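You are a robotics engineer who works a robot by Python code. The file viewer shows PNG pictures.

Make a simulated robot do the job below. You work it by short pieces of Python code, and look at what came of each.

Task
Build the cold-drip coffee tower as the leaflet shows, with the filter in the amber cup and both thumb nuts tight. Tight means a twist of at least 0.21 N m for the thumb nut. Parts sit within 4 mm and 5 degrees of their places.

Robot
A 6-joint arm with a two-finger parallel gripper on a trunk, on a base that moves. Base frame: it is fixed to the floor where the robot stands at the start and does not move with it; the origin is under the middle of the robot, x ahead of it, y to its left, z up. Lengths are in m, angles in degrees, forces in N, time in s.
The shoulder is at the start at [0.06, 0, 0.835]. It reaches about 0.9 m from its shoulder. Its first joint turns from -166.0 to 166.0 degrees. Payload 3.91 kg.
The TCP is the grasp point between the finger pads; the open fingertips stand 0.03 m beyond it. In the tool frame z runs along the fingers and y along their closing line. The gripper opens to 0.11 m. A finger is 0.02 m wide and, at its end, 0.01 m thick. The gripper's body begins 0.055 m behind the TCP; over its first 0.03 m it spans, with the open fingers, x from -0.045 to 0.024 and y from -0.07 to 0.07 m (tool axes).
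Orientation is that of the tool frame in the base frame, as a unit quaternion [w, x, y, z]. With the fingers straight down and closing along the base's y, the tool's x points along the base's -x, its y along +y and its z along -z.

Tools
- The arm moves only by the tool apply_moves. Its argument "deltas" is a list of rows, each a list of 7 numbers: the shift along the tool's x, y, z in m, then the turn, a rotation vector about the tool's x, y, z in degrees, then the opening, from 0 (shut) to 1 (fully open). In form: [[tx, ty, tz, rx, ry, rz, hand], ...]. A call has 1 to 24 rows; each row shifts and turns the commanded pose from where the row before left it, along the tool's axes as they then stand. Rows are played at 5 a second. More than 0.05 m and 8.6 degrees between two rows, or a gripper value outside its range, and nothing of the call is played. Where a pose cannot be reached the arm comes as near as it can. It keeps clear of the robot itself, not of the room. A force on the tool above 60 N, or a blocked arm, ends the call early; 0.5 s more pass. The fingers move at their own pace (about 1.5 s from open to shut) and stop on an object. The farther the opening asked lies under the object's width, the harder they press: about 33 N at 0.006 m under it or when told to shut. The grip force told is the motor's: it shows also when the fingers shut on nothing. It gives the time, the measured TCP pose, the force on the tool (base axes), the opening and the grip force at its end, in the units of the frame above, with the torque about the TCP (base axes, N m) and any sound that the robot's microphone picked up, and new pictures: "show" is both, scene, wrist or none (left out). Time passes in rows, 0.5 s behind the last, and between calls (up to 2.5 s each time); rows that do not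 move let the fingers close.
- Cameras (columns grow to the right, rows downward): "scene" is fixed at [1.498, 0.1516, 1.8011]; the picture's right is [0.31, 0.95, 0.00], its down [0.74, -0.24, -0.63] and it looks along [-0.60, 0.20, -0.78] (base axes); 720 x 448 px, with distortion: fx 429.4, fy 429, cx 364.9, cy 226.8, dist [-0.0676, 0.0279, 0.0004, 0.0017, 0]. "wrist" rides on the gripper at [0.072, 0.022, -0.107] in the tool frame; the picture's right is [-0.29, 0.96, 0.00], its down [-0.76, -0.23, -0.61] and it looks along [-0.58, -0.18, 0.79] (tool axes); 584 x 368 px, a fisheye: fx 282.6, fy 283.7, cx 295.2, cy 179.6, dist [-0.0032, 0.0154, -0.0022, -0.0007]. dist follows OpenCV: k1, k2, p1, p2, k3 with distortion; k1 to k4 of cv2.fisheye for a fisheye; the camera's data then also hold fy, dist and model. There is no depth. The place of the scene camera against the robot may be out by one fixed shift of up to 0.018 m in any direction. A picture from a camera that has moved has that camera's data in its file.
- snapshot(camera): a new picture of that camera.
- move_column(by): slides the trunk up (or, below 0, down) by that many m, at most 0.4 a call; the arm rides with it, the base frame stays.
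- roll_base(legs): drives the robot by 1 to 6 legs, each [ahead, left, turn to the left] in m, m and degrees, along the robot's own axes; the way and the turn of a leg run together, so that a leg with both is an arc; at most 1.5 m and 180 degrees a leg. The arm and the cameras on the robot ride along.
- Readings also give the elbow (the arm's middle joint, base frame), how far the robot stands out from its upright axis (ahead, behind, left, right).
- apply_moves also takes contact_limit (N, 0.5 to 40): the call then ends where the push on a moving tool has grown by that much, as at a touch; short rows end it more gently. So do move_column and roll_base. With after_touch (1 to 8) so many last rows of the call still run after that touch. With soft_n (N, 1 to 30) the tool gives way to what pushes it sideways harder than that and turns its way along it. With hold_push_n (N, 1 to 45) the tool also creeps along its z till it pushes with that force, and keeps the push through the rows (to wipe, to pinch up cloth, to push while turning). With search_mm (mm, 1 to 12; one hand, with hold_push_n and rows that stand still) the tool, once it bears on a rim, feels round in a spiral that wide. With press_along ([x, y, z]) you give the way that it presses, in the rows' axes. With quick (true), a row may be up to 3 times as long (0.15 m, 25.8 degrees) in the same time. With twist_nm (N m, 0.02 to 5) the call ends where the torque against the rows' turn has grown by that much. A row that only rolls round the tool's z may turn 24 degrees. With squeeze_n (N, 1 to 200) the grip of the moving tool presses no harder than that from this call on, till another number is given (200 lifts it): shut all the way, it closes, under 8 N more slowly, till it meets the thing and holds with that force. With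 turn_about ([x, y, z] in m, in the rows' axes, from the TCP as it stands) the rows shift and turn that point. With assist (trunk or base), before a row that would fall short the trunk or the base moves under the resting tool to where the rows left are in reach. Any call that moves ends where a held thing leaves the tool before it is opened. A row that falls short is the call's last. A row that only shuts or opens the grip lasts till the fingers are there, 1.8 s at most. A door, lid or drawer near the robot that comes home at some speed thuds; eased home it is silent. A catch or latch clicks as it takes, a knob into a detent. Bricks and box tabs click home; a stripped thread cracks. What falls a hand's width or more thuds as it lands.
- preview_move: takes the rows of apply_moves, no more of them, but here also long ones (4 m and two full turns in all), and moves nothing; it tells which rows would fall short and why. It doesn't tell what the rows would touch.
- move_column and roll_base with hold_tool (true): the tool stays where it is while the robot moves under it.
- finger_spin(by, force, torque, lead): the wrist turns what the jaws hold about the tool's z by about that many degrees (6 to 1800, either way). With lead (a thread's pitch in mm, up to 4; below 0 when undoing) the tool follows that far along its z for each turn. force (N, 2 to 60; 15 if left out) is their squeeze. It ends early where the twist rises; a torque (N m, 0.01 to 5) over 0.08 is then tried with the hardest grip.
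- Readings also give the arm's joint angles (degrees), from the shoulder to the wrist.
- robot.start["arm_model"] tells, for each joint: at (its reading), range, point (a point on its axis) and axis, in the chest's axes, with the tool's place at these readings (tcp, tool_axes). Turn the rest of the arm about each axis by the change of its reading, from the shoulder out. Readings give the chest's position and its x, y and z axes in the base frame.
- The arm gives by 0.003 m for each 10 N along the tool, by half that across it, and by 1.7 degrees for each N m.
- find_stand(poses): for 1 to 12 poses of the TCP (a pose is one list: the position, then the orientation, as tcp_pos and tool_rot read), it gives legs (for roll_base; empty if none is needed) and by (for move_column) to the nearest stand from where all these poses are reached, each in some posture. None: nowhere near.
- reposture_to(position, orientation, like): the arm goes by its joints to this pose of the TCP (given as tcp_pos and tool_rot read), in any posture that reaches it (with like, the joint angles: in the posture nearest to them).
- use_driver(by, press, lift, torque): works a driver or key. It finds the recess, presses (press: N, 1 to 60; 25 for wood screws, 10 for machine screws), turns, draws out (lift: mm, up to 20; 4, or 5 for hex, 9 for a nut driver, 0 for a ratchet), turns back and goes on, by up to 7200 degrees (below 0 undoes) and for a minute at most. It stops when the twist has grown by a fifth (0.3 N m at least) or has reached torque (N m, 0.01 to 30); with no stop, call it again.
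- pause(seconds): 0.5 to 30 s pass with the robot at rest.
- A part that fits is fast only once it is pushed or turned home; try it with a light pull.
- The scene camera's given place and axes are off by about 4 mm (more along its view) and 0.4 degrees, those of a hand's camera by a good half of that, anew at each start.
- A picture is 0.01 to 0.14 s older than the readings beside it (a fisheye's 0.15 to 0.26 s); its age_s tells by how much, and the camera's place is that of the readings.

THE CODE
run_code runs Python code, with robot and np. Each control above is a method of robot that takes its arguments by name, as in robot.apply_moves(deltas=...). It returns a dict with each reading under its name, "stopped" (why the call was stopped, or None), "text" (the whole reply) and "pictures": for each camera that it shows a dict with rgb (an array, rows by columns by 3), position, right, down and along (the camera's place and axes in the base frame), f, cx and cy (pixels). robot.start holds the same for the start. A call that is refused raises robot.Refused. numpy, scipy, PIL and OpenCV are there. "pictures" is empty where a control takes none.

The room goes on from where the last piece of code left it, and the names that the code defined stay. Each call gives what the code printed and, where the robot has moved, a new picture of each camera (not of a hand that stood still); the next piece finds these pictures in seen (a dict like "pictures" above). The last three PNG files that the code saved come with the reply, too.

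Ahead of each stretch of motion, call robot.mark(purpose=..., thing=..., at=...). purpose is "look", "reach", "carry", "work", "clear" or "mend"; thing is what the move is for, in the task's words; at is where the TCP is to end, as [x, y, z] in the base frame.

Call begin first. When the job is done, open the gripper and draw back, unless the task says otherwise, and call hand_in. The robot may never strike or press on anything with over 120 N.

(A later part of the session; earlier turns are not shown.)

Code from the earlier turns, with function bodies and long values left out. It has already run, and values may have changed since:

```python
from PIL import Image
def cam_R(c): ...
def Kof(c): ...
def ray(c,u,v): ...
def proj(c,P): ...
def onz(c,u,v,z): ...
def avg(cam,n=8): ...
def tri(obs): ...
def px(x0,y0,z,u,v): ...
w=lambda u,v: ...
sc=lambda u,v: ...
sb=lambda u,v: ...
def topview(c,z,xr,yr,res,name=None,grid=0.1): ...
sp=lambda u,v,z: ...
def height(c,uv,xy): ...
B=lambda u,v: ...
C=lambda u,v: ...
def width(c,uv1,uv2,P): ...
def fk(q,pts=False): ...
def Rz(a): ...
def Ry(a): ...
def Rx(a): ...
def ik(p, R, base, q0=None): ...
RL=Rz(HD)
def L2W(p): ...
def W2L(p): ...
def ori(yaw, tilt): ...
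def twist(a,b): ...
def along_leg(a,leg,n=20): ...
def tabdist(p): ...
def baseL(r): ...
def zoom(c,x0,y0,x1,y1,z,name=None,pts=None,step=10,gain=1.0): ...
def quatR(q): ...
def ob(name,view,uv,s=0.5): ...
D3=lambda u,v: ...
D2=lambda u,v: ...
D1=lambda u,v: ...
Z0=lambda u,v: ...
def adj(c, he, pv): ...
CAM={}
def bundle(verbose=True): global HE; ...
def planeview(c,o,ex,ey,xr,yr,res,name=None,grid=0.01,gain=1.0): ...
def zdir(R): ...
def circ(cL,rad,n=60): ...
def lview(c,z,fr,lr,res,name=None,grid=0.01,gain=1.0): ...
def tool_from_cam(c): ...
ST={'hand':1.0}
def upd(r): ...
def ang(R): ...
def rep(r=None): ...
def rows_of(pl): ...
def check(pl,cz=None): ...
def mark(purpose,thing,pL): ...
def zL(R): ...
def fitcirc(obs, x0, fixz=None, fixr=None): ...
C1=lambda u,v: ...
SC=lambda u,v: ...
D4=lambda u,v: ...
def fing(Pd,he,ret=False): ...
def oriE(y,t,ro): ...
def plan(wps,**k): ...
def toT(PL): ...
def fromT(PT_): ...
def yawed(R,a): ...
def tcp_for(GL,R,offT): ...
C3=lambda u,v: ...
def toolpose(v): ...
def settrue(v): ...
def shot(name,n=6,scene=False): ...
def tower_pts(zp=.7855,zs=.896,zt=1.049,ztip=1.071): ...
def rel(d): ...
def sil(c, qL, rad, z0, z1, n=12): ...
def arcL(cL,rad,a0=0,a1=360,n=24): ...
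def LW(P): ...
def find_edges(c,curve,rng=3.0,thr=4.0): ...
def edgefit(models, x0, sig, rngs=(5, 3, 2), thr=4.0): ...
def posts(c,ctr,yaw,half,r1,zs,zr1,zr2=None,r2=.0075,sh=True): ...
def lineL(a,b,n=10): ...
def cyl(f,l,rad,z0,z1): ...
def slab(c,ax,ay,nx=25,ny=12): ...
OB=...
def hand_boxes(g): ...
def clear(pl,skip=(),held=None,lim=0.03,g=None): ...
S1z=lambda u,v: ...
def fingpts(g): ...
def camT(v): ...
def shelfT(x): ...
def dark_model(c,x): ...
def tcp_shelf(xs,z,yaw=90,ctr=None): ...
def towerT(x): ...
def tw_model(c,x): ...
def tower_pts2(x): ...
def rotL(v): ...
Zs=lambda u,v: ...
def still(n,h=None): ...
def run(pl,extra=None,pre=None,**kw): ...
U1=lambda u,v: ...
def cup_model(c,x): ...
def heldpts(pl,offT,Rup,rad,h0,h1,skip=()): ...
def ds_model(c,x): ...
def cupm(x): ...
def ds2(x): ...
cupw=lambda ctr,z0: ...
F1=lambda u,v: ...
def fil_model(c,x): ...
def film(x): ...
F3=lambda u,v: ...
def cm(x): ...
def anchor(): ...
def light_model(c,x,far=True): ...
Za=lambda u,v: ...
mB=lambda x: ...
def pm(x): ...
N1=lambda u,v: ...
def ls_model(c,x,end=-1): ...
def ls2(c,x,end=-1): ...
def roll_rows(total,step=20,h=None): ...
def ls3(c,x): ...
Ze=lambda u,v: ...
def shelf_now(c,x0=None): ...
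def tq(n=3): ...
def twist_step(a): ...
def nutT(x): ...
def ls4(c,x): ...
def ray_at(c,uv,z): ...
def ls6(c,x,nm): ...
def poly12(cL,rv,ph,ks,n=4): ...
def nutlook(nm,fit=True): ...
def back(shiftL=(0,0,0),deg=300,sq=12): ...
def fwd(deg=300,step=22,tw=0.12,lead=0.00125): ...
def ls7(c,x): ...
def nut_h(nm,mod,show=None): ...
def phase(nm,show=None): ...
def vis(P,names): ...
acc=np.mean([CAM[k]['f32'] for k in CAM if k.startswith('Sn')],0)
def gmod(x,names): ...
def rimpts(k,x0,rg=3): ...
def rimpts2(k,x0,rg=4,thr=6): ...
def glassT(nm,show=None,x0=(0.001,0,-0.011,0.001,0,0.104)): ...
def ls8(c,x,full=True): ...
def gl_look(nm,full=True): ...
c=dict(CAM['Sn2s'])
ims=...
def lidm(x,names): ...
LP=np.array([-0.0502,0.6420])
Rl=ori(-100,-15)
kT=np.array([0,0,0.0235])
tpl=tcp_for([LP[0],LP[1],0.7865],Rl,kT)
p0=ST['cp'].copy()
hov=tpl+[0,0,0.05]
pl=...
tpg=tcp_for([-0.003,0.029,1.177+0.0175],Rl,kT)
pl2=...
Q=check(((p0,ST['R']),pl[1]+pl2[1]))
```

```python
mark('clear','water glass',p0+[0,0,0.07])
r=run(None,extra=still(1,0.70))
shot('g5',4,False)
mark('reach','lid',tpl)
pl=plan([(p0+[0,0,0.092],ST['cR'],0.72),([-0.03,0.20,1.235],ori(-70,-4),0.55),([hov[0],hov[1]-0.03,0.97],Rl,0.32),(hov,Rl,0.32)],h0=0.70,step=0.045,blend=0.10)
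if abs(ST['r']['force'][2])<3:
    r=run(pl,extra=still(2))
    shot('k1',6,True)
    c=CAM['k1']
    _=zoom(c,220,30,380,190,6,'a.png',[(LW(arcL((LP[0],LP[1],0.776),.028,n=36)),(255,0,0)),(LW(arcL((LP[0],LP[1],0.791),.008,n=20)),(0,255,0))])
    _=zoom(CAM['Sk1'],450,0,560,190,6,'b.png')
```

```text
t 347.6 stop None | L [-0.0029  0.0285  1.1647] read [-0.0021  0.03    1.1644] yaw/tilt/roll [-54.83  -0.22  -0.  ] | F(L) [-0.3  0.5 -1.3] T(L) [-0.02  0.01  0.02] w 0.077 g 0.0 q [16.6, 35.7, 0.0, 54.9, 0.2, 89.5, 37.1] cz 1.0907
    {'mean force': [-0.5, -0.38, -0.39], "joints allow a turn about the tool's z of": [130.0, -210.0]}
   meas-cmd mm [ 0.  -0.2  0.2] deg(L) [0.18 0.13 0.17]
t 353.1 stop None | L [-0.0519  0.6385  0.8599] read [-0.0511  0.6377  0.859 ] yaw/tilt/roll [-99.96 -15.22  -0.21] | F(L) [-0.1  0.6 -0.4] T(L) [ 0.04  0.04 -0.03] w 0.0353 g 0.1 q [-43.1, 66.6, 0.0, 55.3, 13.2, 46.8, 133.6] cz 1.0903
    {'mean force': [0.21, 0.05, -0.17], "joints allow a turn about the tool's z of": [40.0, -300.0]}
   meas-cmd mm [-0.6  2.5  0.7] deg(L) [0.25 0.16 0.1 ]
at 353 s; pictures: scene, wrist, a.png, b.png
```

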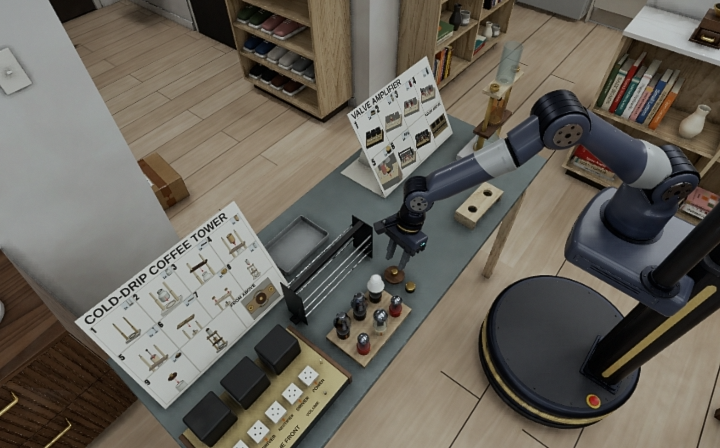

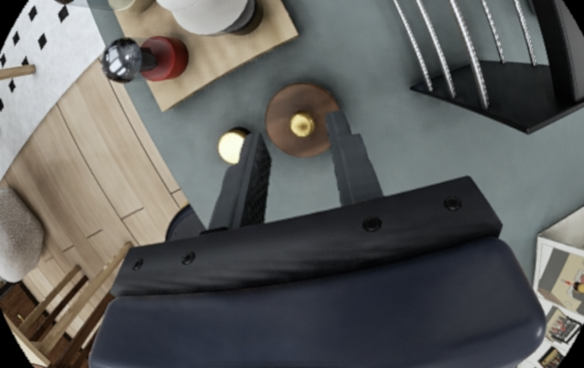

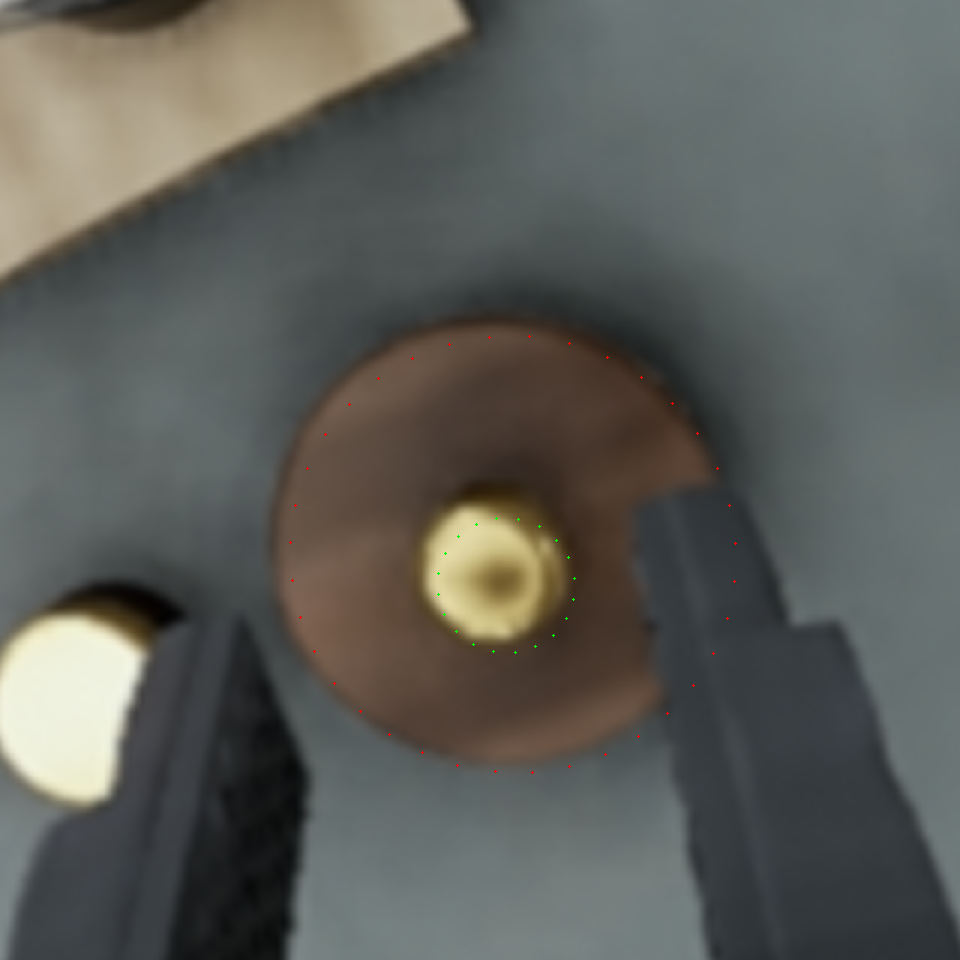

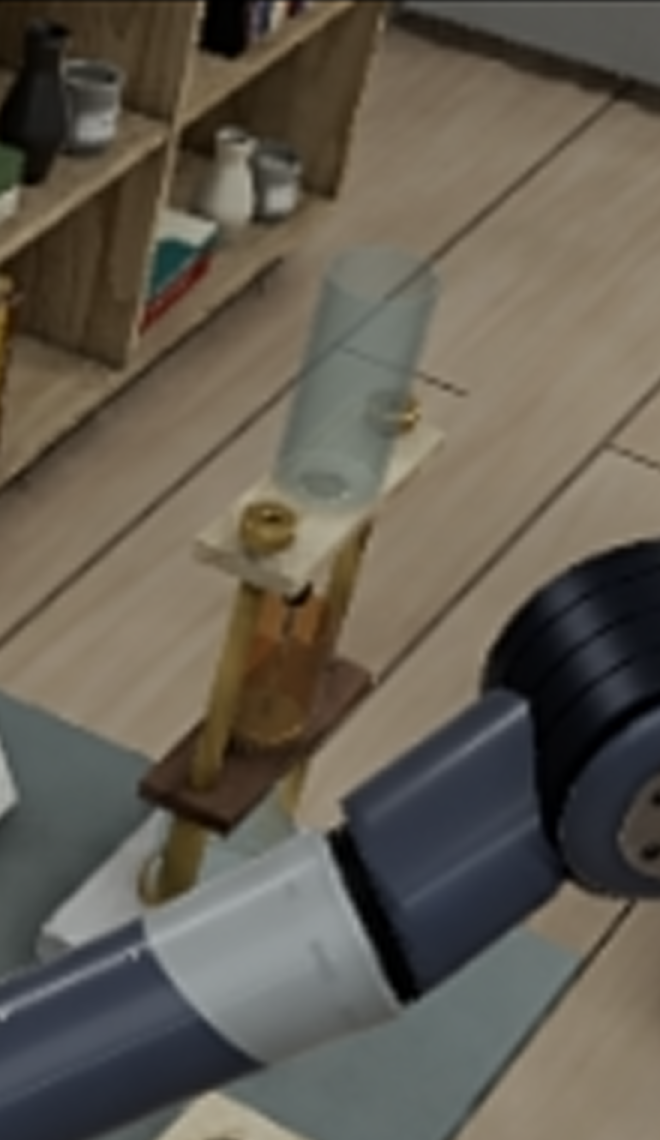

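```python
c=CAM['k1']
def k1m(x,z): return [(c,arcL((x[0],x[1],z),x[2],20,300,40))]
for z in (0.773,0.776,0.779):
    x,info=edgefit(lambda x:k1m(x,z),[-0.0515,0.6435,0.028],[.003,.003,.002],rngs=(3,2,1.5),thr=2); print(z,np.round(x,4),info)
xk,info=edgefit(lambda x:[(c,arcL((x[0],x[1],0.791),x[2],150,330,20))],[-0.0515,0.6435,0.008],[.003,.003,.001],rngs=(3,2,1.5)); print('knob',np.round(xk,4),info)
def m(x): return lidm(x,['n1a','n2a'])+[(c,arcL((x[0],x[1],x[2]),x[3],100,300,40)),(c,arcL((x[0],x[1],x[5]),x[6],150,330,20))]
xl,info=edgefit(m,[-0.0505,0.6435,0.775,0.028,0.768,0.790,0.008],[.003,.003,.003,.002,.003,.003,.001],rngs=(3,2,1.5),thr=2); print(np.round(xl,4),info)
_=zoom(c,250,70,360,170,9,'a.png',[(LW(cv),(255,0,0)) for cc,cv in m(xl) if cc is c]+[(LW(arcL((xk[0],xk[1],.791),xk[2])),(0,255,0))],gain=1.4)
```

```text
0.773 [-0.0519  0.6432  0.0284] {'n': 40, 'med': 0.26, 'out': 2}
0.776 [-0.0515  0.6437  0.028 ] {'n': 40, 'med': 0.26, 'out': 2}
0.779 [-0.0511  0.6442  0.0276] {'n': 40, 'med': 0.27, 'out': 3}
knob [-0.052   0.6434  0.0067] {'n': 20, 'med': 0.34, 'out': 0}
[-0.0503  0.6434  0.7742  0.0286  0.7743  0.789   0.0081] {'n': 209, 'med': 0.42, 'out': 25}
at 353 s; pictures: a.png
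```

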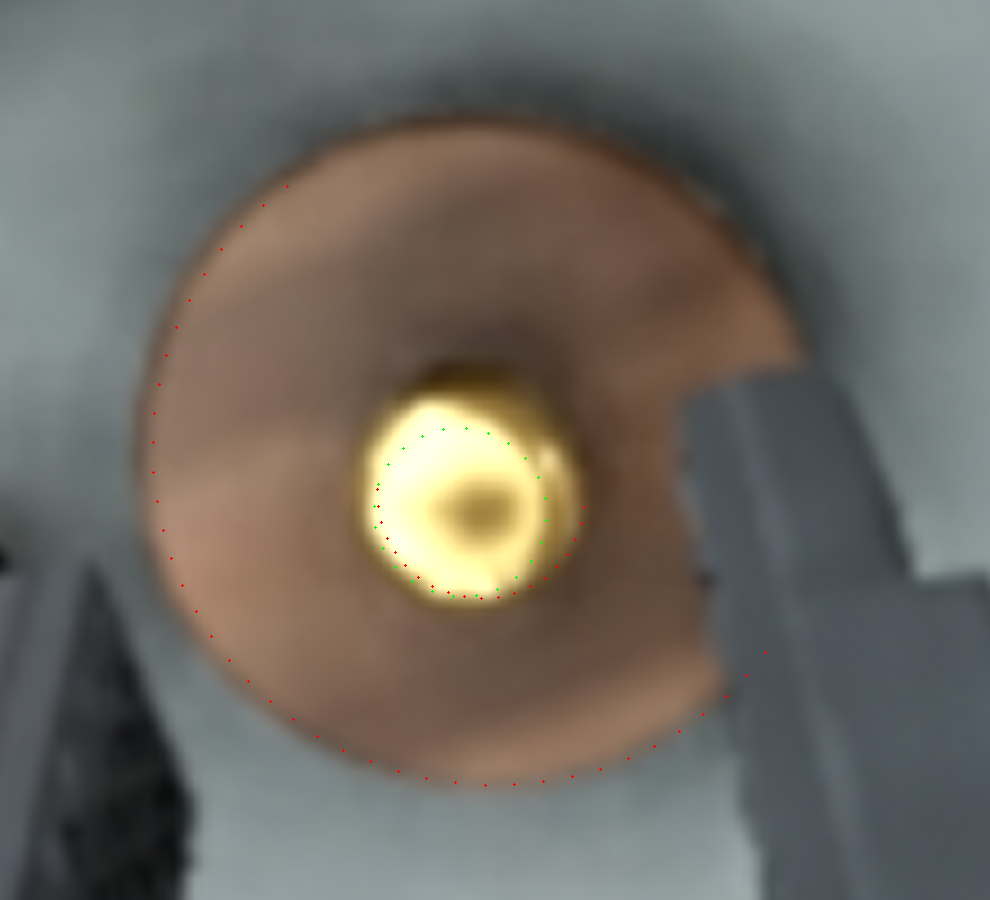

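```python
LP=np.array([-0.0516,0.6436]); tpl=tcp_for([LP[0],LP[1],0.786],Rl,kT)
d=tpl-W2L(ST['p']); print(tpl,d)
mark('reach','lid',tpl)
pl=plan([(ST['cp']+d*[1,1,0.3],ST['cR'],0.28),(ST['cp']+d,ST['cR'],0.24)],step=0.006,blend=0.008)
print(len(pl[1]))
r=run(pl,contact_limit=3.5)
if r['stopped'] is None:
    r=run(None,extra=still(1,0.0)+still(2),squeeze_n=25)
shot('k2',6,False)
c=CAM['k2']
_=zoom(c,220,70,380,210,6,'a.png',[(LW(arcL((LP[0],LP[1],0.775),.028,n=36)),(255,0,0)),(LW(arcL((LP[0],LP[1],0.7905),.008,n=20)),(0,255,0))],gain=1.3)
```

```text
[-0.0527  0.6376  0.8087] [-0.0008 -0.0009 -0.0512]
10
t 355.6 stop None | L [-0.0523  0.6371  0.8097] read [-0.0519  0.6365  0.8097] yaw/tilt/roll [-99.84 -14.95  -0.31] | F(L) [ 0.4 -0.3 -0.3] T(L) [ 0.02  0.02 -0.03] w 0.0269 g 0.1 q [-43.1, 72.1, 0.0, 54.1, 14.0, 42.9, 132.3] cz 1.0903
    {"joints allow a turn about the tool's z of": [40.0, -300.0]}
   meas-cmd mm [-0.2  2.   1.7] deg(L) [-0.    0.31  0.24]
t 356.8 stop None | L [-0.0523  0.6358  0.8092] read [-0.0517  0.6363  0.8096] yaw/tilt/roll [-99.89 -15.14  -0.2 ] | F(L) [ 0.  -0.1 -0.2] T(L) [-0.02  0.   -0.01] w 0.0165 g 24.5 q [-43.1, 72.1, 0.0, 54.2, 14.0, 42.6, 132.3] cz 1.0903
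    {'mean force': [-0.01, 0.21, 0.12], "joints allow a turn about the tool's z of": [40.0, -300.0]}
   meas-cmd mm [-0.3  0.7  1.2] deg(L) [0.17 0.16 0.16]
at 357 s; pictures: scene, wrist, a.png
```

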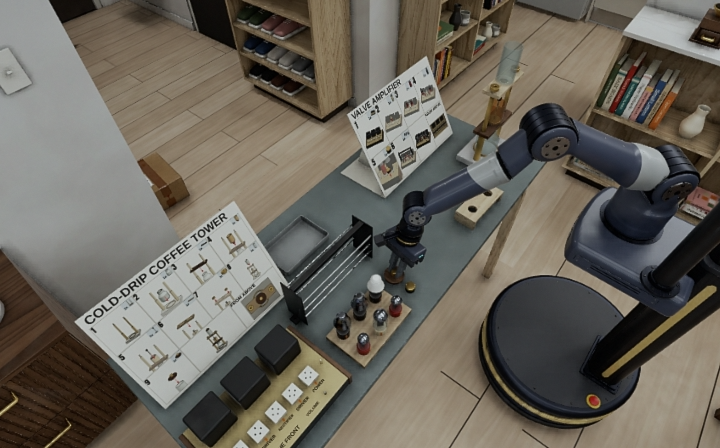

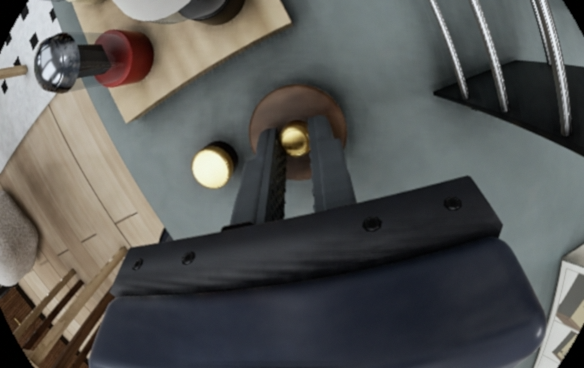

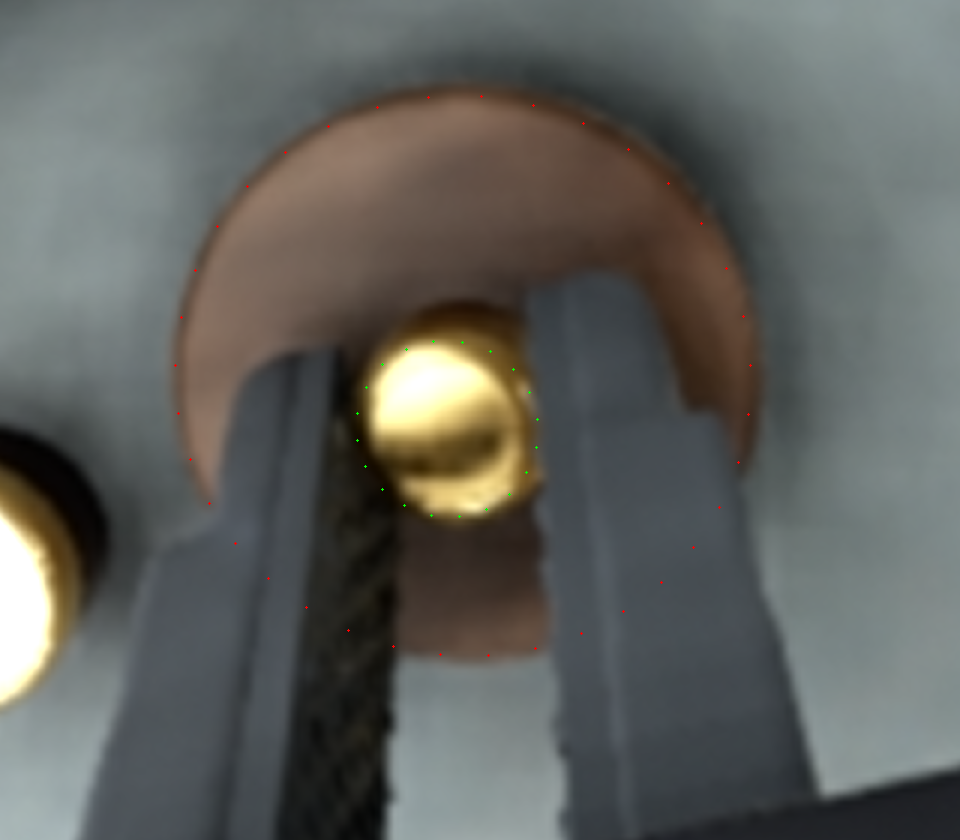

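```python
xl2,info=edgefit(lambda x:[(c,arcL((x[0],x[1],0.7755),x[2],-20,190,40)),(c,arcL((x[0],x[1],0.7755),x[2],250,275,6))],[LP[0],LP[1],0.028],[.002,.002,.001],rngs=(2.5,2,1.5),thr=2); print(xl2,info)
lidT=toT([xl2[0],xl2[1],0.7755]); upT=(RL.T@ST['R']).T@np.array([0,0,1.]); print(lidT,upT)
OB.pop('lid',None)
GC=np.array([-0.0030,0.0290]); Rc_=ST['cR']
tpg=tcp_for([GC[0],GC[1],1.185],ST['R'],lidT); off=ST['cp']-W2L(ST['p'])
p0=ST['cp'].copy()
pl=plan([(p0+[0,-0.002,0.10],Rc_,0),([-0.035,0.27,1.24],Rc_,0),(tpg+[0,0.0,0.068],Rc_,0),(tpg+[0,0,0.04],Rc_,0)],step=0.04,blend=0.09)
check(pl); clear(pl,g=0.0165,lim=0.04); heldpts(pl,lidT,None,0.028,-0.016,0)
mark('carry','lid',tpg)
if len(pl[1])<=24:
    r=run(pl)
    r=run(None,extra=still(2))
else:
    r=run(pl,extra=still(2))
shot('k3',6,True)
c=CAM['k3']
_=zoom(c,200,0,400,210,5,'a.png',[(LW(arcL(fromT(lidT),.028,n=36)),(255,0,0)),(LW(arcL((GC[0],GC[1],1.177),.028,n=48)),(0,255,0))],gain=1.1)
```

```text
[-0.0509  0.6429  0.028 ] {'n': 40, 'med': 0.27, 'out': 0}
[-0.0018  0.0002  0.0345] [ 0.2612 -0.0033 -0.9653]
rows 23 max step [5. 5. 8. 1. 5. 4. 0.] min [-43.  25.  29.  12.  44.  81.   0.] max [ 23.  70.  72.  16. 113. 134.   0.]
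{'cage': (0.0164, 'rail', [-0.052, 0.635, 0.814]), 'valve': (0.0359, 'cam', [-0.052, 0.635, 0.814]), 'knob': (0.0285, 't-', [-0.052, 0.635, 0.814])}
held {'valve': (0.0194, [-0.051, 0.642, 0.792]), 'knob': (0.0202, [-0.051, 0.642, 0.792])}
t 362.4 stop None | L [-0.004   0.0224  1.261 ] read [-0.0015  0.0223  1.26  ] yaw/tilt/roll [-99.75 -15.08  -0.12] | F(L) [-0.1 -0.1 -0.4] T(L) [-0.01 -0.02  0.  ] w 0.0165 g 24.6 q [22.8, 39.1, 0.0, 34.3, 15.6, 109.7, 80.6] cz 1.0903
    {"joints allow a turn about the tool's z of": [90.0, -250.0]}
   meas-cmd mm [0.4 0.6 2.3] deg(L) [0.1  0.1  0.28]
t 362.9 stop None | L [-0.0039  0.0224  1.2608] read [-0.0014  0.0223  1.2598] yaw/tilt/roll [-99.76 -15.09  -0.17] | F(L) [ 0.1  0.1 -0.2] T(L) [-0.   -0.02  0.03] w 0.0165 g 24.8 q [22.8, 39.1, 0.0, 34.3, 15.6, 109.7, 80.6] cz 1.0903
    {'mean force': [-0.06, 0.29, -0.36], "joints allow a turn about the tool's z of": [90.0, -250.0]}
   meas-cmd mm [0.4 0.6 2. ] deg(L) [0.12 0.15 0.29]
at 363 s; pictures: scene, wrist, a.png
```

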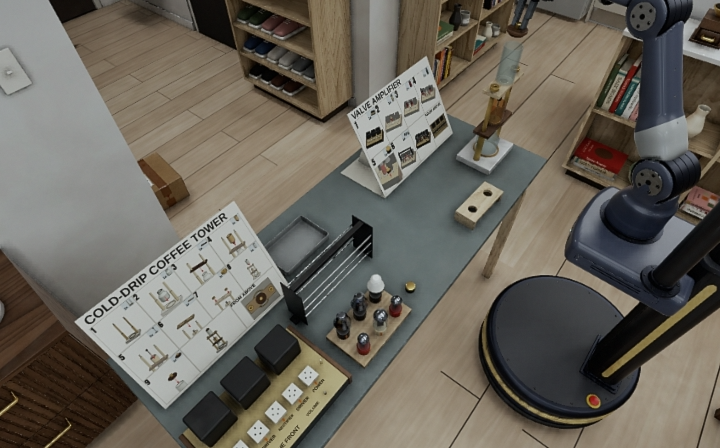

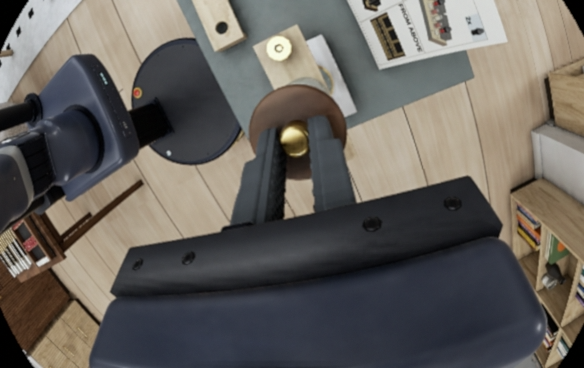

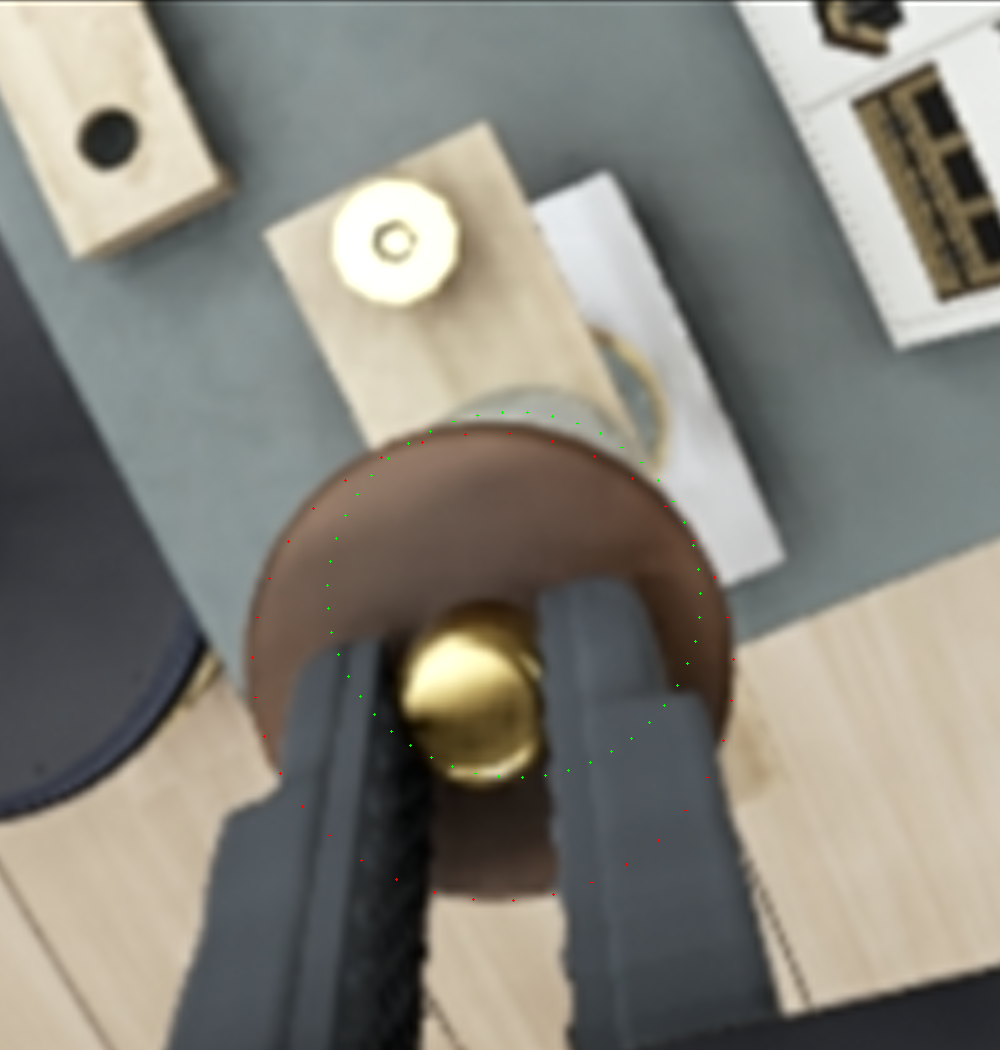

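```python
def ls9(c,x):
    T=towerT(x)
    return [(c,T(lineL((-.028,.04,0),(-.028,.082,0),20))),(c,T(lineL((.028,.025,0),(.028,.082,0),24))),(c,T(lineL((.026,.085,0),(.012,.085,0),8))),(c,T(lineL((-.026,.085,0),(-.012,.085,0),8))),(c,T(arcL((-.0005,.0677,.015),.0137,n=24)))]
def lid_look(nm):
    c=CAM[nm]
    x,info=edgefit(lambda x:ls9(c,x),[-0.003,0.029,1.0612,-0.01],[.004,.004,.0015,.006],rngs=(4,3,2,1.5),thr=3.0)
    print('shelf',np.round(x,4),info)
    cT=camT(nm)
    Rc=np.stack([c['right'],c['down'],c['along']],1); Rt=np.stack([RL.T@cT['right'],RL.T@cT['down'],RL.T@cT['along']],1)
    l0=W2L(c['position']+Rc@Rt.T@(lidT-W2L(cT['position'])))
    def lm(y): return [(c,arcL((y[0],y[1],l0[2]-0.008),y[2],20,140,30)),(c,arcL((y[0],y[1],l0[2]),y[2],180,200,6)),(c,arcL((y[0],y[1],l0[2]),y[2],272,295,8))]
    y,i2=edgefit(lm,[l0[0],l0[1],0.028],[.002,.002,.0005],rngs=(2.5,2,1.5),thr=3); print('lid',np.round(l0,4),np.round(y,4),i2)
    g=towerT(x)([[-0.001,0.0005,0]])[0]
    print('glass-lid mm',np.round((g[:2]-y[:2])*1e3,1),'lid top over rim',round(l0[2]-g[2]-0.1159,4))
    pts=[(LW(cv),(255,0,0)) for _,cv in ls9(c,x)+lm(y)]+[(LW(arcL(g,.028,n=60)),(0,255,0)),(LW(arcL(g+[0,0,.1159],.028,n=60)),(0,0,255)),(LW(arcL((y[0],y[1],l0[2]),y[2],n=40)),(255,255,0))]
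    im=zoom(c,240,15,360,190,7,None,pts)
    gg=zoom(c,275,68,340,108,12); gg2=zoom(c,275,68,340,108,12,None,pts[-3:-1])
    pad=np.zeros((im.shape[0],gg.shape[1],3),np.uint8); pad[:gg.shape[0]]=gg; pad[500:500+gg.shape[0]]=gg2
    Image.fromarray(np.hstack([im,pad])).save('a.png')
    return g,y,l0
g,y,l0=lid_look('k3')
```

```text
shelf [-0.0042  0.0283  1.0624 -0.0044] {'n': 84, 'med': 0.06, 'out': 0}
lid [-0.0026  0.0296  1.227 ] [-0.0034  0.0308  0.0282] {'n': 34, 'med': 0.4, 'out': 3}
glass-lid mm [-1.8 -2. ] lid top over rim 0.0488
at 363 s; pictures: a.png
```

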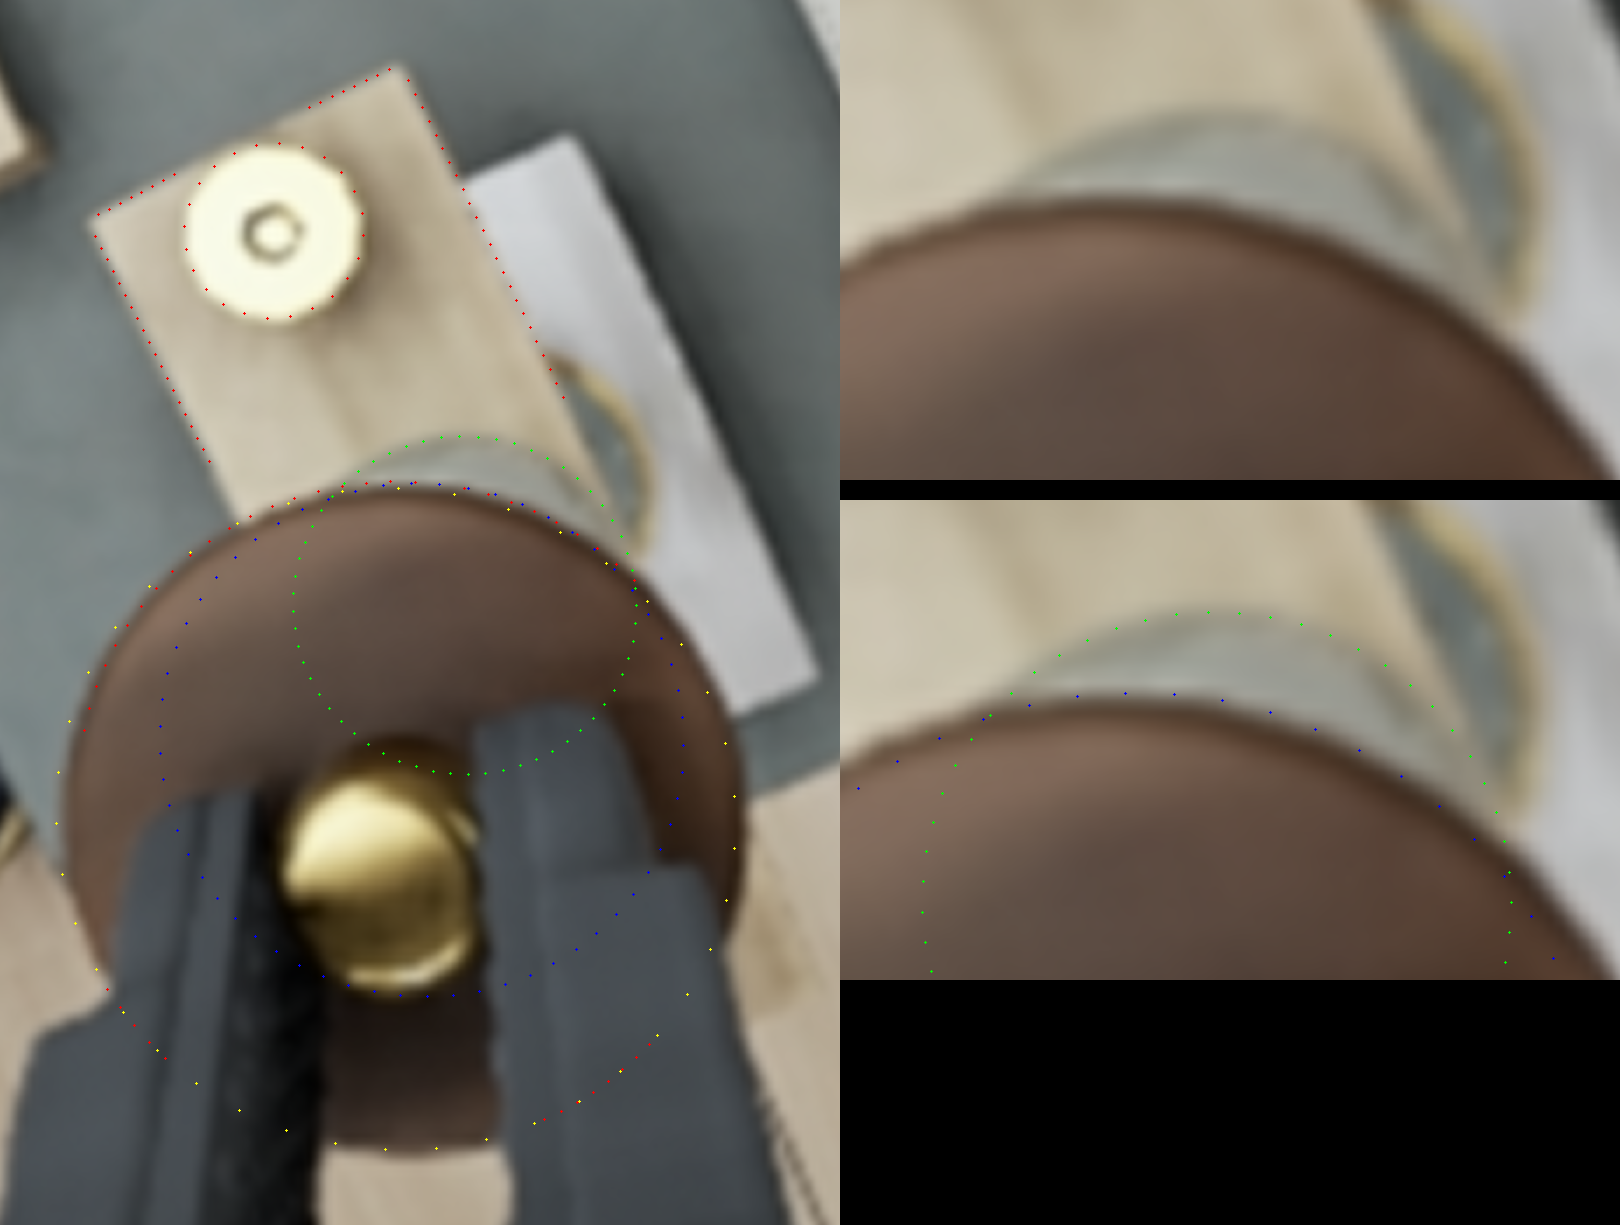

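```python
def lid_sil(c,l0,t=0.008):
    cp=W2L(c['position']); az=np.degrees(np.arctan2(cp[1]-l0[1],cp[0]-l0[0]))
    A=np.arange(0,360,4.); uv=proj(c,LW(np.stack([l0[0]+.028*np.cos(np.radians(A)),l0[1]+.028*np.sin(np.radians(A)),np.full(len(A),l0[2])],1)))
    near=[a for a,(u,v) in zip(A,uv) if v<143 and u>296]+[a for a,(u,v) in zip(A,uv) if v<150 and u<=296]; far=[a for a,(u,v) in zip(A,uv) if v>170 and 288<u<309]
    near=np.array(sorted(near,key=lambda a:(a-az+180)%360)); 
    def m(y):
        o=[]; D=np.hypot(cp[0]-y[0],cp[1]-y[1])
        lim=np.degrees(np.arccos(min(1,y[2]/D)))
        da=(near-az+180)%360-180
        for sel,dz in ((da<-lim,0),(np.abs(da)<=lim,-t),(da>lim,0)):
            a=np.radians(near[sel0[len(o)]]) if sel0 else np.radians(near[sel])
            o.append((c,np.stack([y[0]+y[2]*np.cos(a),y[1]+y[2]*np.sin(a),np.full(len(a),l0[2]+dz)],1)))
        a=np.radians(far); o.append((c,np.stack([y[0]+y[2]*np.cos(a),y[1]+y[2]*np.sin(a),np.full(len(a),l0[2])],1)))
        return [q for q in o if len(q[1])>2]
    D=np.hypot(cp[0]-l0[0],cp[1]-l0[1]); lim=np.degrees(np.arccos(.028/D)); da=(near-az+180)%360-180
    sel0=[da<-lim,np.abs(da)<=lim,da>lim]
    y,i2=edgefit(m,[l0[0],l0[1],0.028],[.002,.002,.001],rngs=(2.5,2,1.5),thr=3)
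    return y,i2,m
c=CAM['k3']
for t in (0.006,0.008):
    y,i2,m=lid_sil(c,l0,t); print(t,np.round(y,4),i2,'glass-lid',np.round((g[:2]-y[:2])*1e3,1))
xf,i3=edgefit(lambda q:[(c,arcL((q[0],q[1],g[2]),.028,50,150,24))],g[:2],[.002,.002],rngs=(2,1.5),thr=1.5); print('foot',xf,g,i3)
_=zoom(c,240,70,360,190,8,'a.png',[(LW(cv),(255,0,0)) for _,cv in m(y)]+[(LW(arcL((xf[0],xf[1],g[2]),.028,50,150,24)),(0,255,0))])
print(W2L(c['position']))
```

```text
0.006 [-0.0028  0.0303  0.0285] {'n': 58, 'med': 0.19, 'out': 0} glass-lid [-2.4 -1.5]
0.008 [-0.0029  0.0302  0.0285] {'n': 58, 'med': 0.21, 'out': 0} glass-lid [-2.3 -1.4]
foot [-0.0045  0.0292] [-0.0052  0.0288  1.0624] {'n': 22, 'med': 0.13, 'out': 2}
[0.0246 0.0609 1.3851]
at 363 s; pictures: a.png
```

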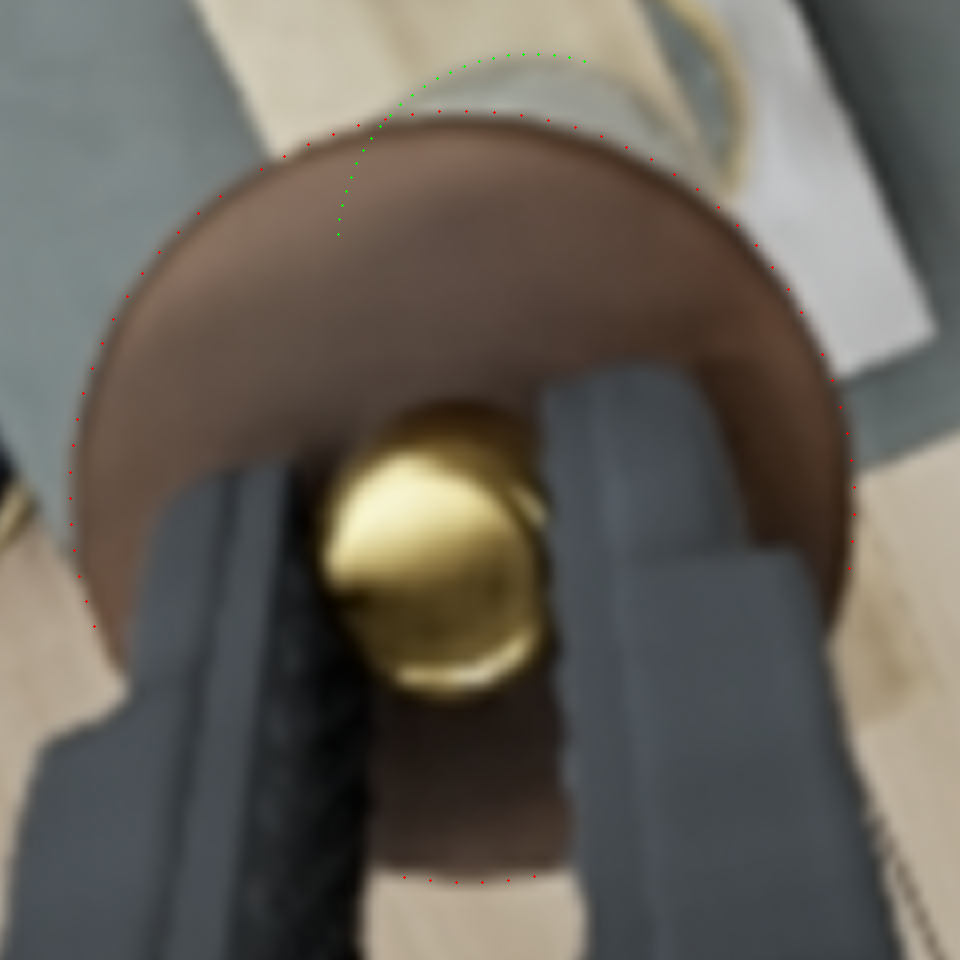

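```python
p0=ST['cp'].copy(); d=np.array([-0.0018,-0.0014,0]); zstart=W2L(ST['p'])[2]
mark('carry','lid',p0+d+[0,0,-0.041])
pl=plan([(p0+d+[0,0,-0.012],ST['cR'],0),(p0+d+[0,0,-0.047],ST['cR'],0)],step=0.003,blend=0.004)
print(len(pl[1]))
r=run(pl,contact_limit=3.0)
print('descent',zstart-W2L(ST['p'])[2],'lid top',fromT(lidT))
shot('k4',6,True)
g,y,l0=lid_look('k4')
y,i2,m=lid_sil(CAM['k4'],l0); print(np.round(y,4),i2,'glass-lid',np.round((g[:2]-y[:2])*1e3,1))
_=zoom(CAM['Sk4'],480,10,550,110,10,'b.png')
```

```text
18
t 366.8 stop stopped in row 17: the force on the tool changed by as much as was asked; the commanded pose now lies on the row's line, as far along as the tool got | L [-0.0061  0.022   1.2181] read [-0.0059  0.0218  1.2177] yaw/tilt/roll [-99.88 -15.09  -0.23] | F(L) [ 0.3  0.1 -1.4] T(L) [-0.04 -0.01  0.01] w 0.0165 g 24.6 q [23.0, 37.4, 0.0, 44.3, 15.0, 101.8, 78.2] cz 1.0902
    {"joints allow a turn about the tool's z of": [90.0, -250.0], 'stopped in row 17': "the force on the tool changed by as much as was asked; the commanded pose now lies on the row's line, as far along as the tool got"}
   meas-cmd mm [0. 0. 0.] deg(L) [0.13 0.2  0.18]
descent 0.04267426905062055 lid top [-0.0048  0.0292  1.1843]
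shelf [-0.0033  0.0287  1.0612 -0.0068] {'n': 84, 'med': 0.09, 'out': 0}
lid [-0.0048  0.0292  1.1843] [-0.0055  0.0305  0.0282] {'n': 35, 'med': 0.37, 'out': 4}
glass-lid mm [ 1.2 -1.3] lid top over rim 0.0073
[-0.005   0.0298  0.0285] {'n': 59, 'med': 0.16, 'out': 0} glass-lid [ 0.7 -0.6]
at 367 s; pictures: scene, wrist, a.png, b.png
```

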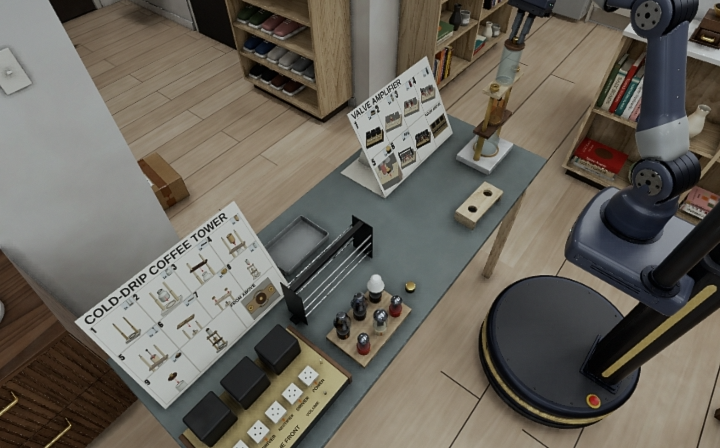

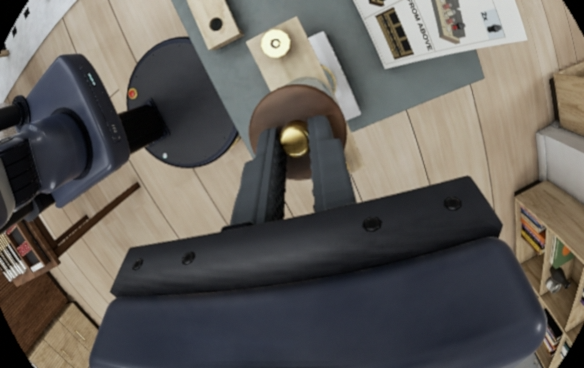

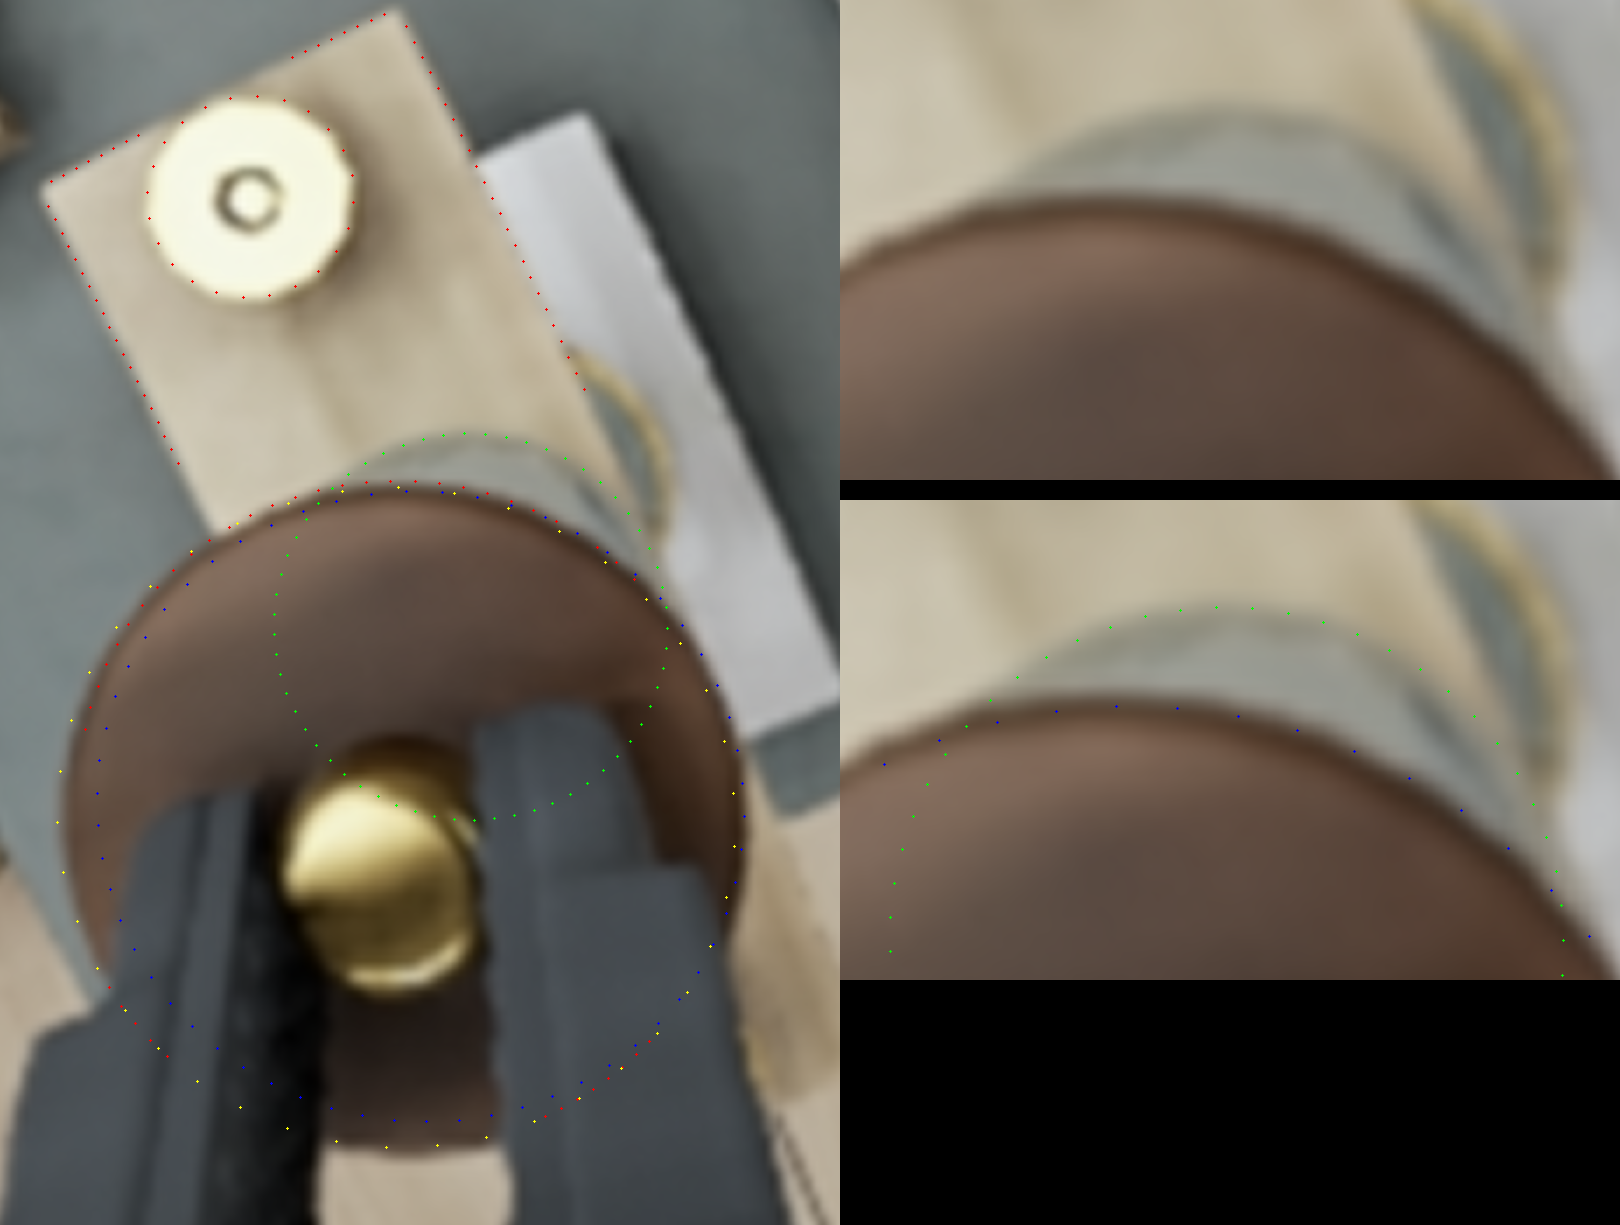

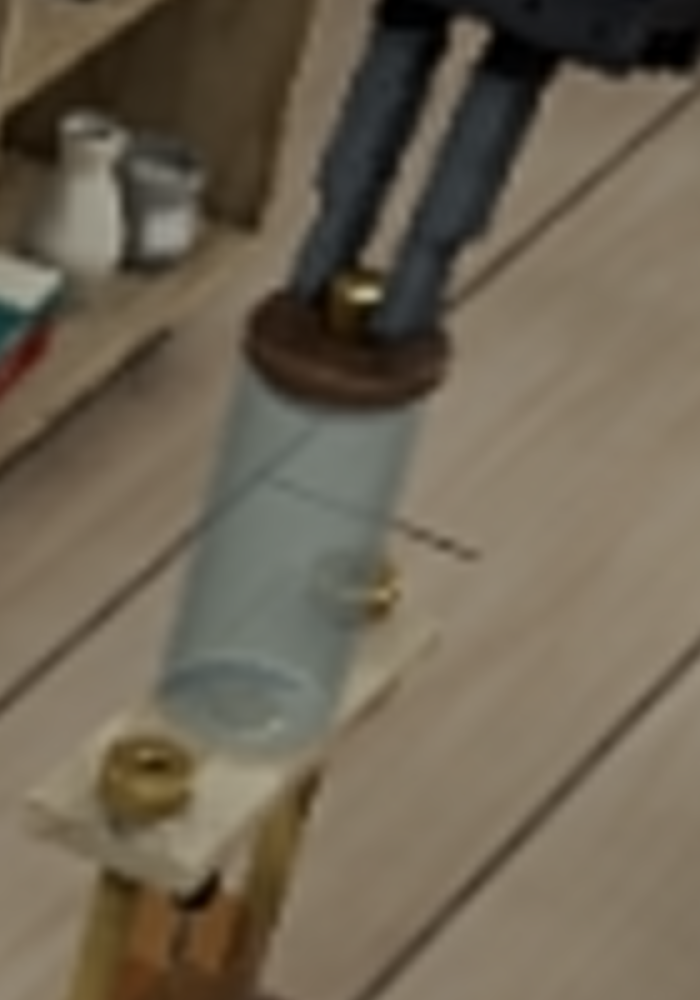

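```python
OB['lidT']=cyl(-0.005,0.0298,.028,1.177,1.185); OB['knobT']=cyl(-0.005,0.0298,.0085,1.185,1.201)
p0=ST['cp'].copy(); end=np.array([-0.11,0.16,1.27])
pl=plan([(p0+[0,0,0.06],ST['cR'],0.45),(end,ori(-58,22),0.8)],h0=0.33,step=0.03,blend=0.03,dstep=7)
check(pl); mn=clear(pl,lim=0.04)
mark('clear','lid',end)
r=run(None,extra=still(1,0.33))
shot('k5',4,False)
r=run(pl,extra=still(2))
shot('z1',8,True)
Image.fromarray(np.clip(CAM['z1']['f32'],0,255).astype(np.uint8)).resize((1752,1104),Image.BICUBIC).save('a.png')
_=zoom(CAM['Sz1'],440,15,550,185,7,'b.png',gain=1.2)
```

```text
rows 12 max step [4. 4. 6. 4. 4. 4. 0.] min [ -7.   8.  34. -20.  86.  63.   0.] max [ 23.  39.  76.  15. 111.  80.   0.]
{'glassT': (0.0137, 't+', [-0.006, 0.022, 1.222]), 'lidT': (0.0057, 't+', [-0.006, 0.022, 1.222]), 'knobT': (0.0109, 't-', [-0.006, 0.022, 1.222])}
t 367.5 stop None | L [-0.0045  0.0233  1.2168] read [-0.0052  0.022   1.2175] yaw/tilt/roll [-99.85 -15.15  -0.18] | F(L) [ 0.4 -0.4  0. ] T(L) [0.02 0.01 0.  ] w 0.0364 g 0.1 q [23.0, 37.6, 0.0, 44.0, 15.0, 101.9, 78.2] cz 1.0903
    {'mean force': [-0.02, 0.26, -0.1], "joints allow a turn about the tool's z of": [90.0, -250.0]}
   meas-cmd mm [ 1.6  1.3 -1.3] deg(L) [0.18 0.15 0.2 ]
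t 371.6 stop None | L [-0.1094  0.1581  1.2718] read [-0.1092  0.1588  1.2705] yaw/tilt/roll [-57.61  22.05  -0.05] | F(L) [ 0.1 -0.1  0.1] T(L) [ 0.03 -0.01  0.03] w 0.0883 g 0.1 q [-6.8, 7.1, 0.0, 76.9, -19.5, 85.7, 62.8] cz 1.0906
    {'mean force': [0.07, 0.0, 0.0], "joints allow a turn about the tool's z of": [110.0, -230.0]}
   meas-cmd mm [ 0.6 -1.9  1.8] deg(L) [-0.07  0.01  0.37]
at 372 s; pictures: scene, wrist, a.png, b.png
```

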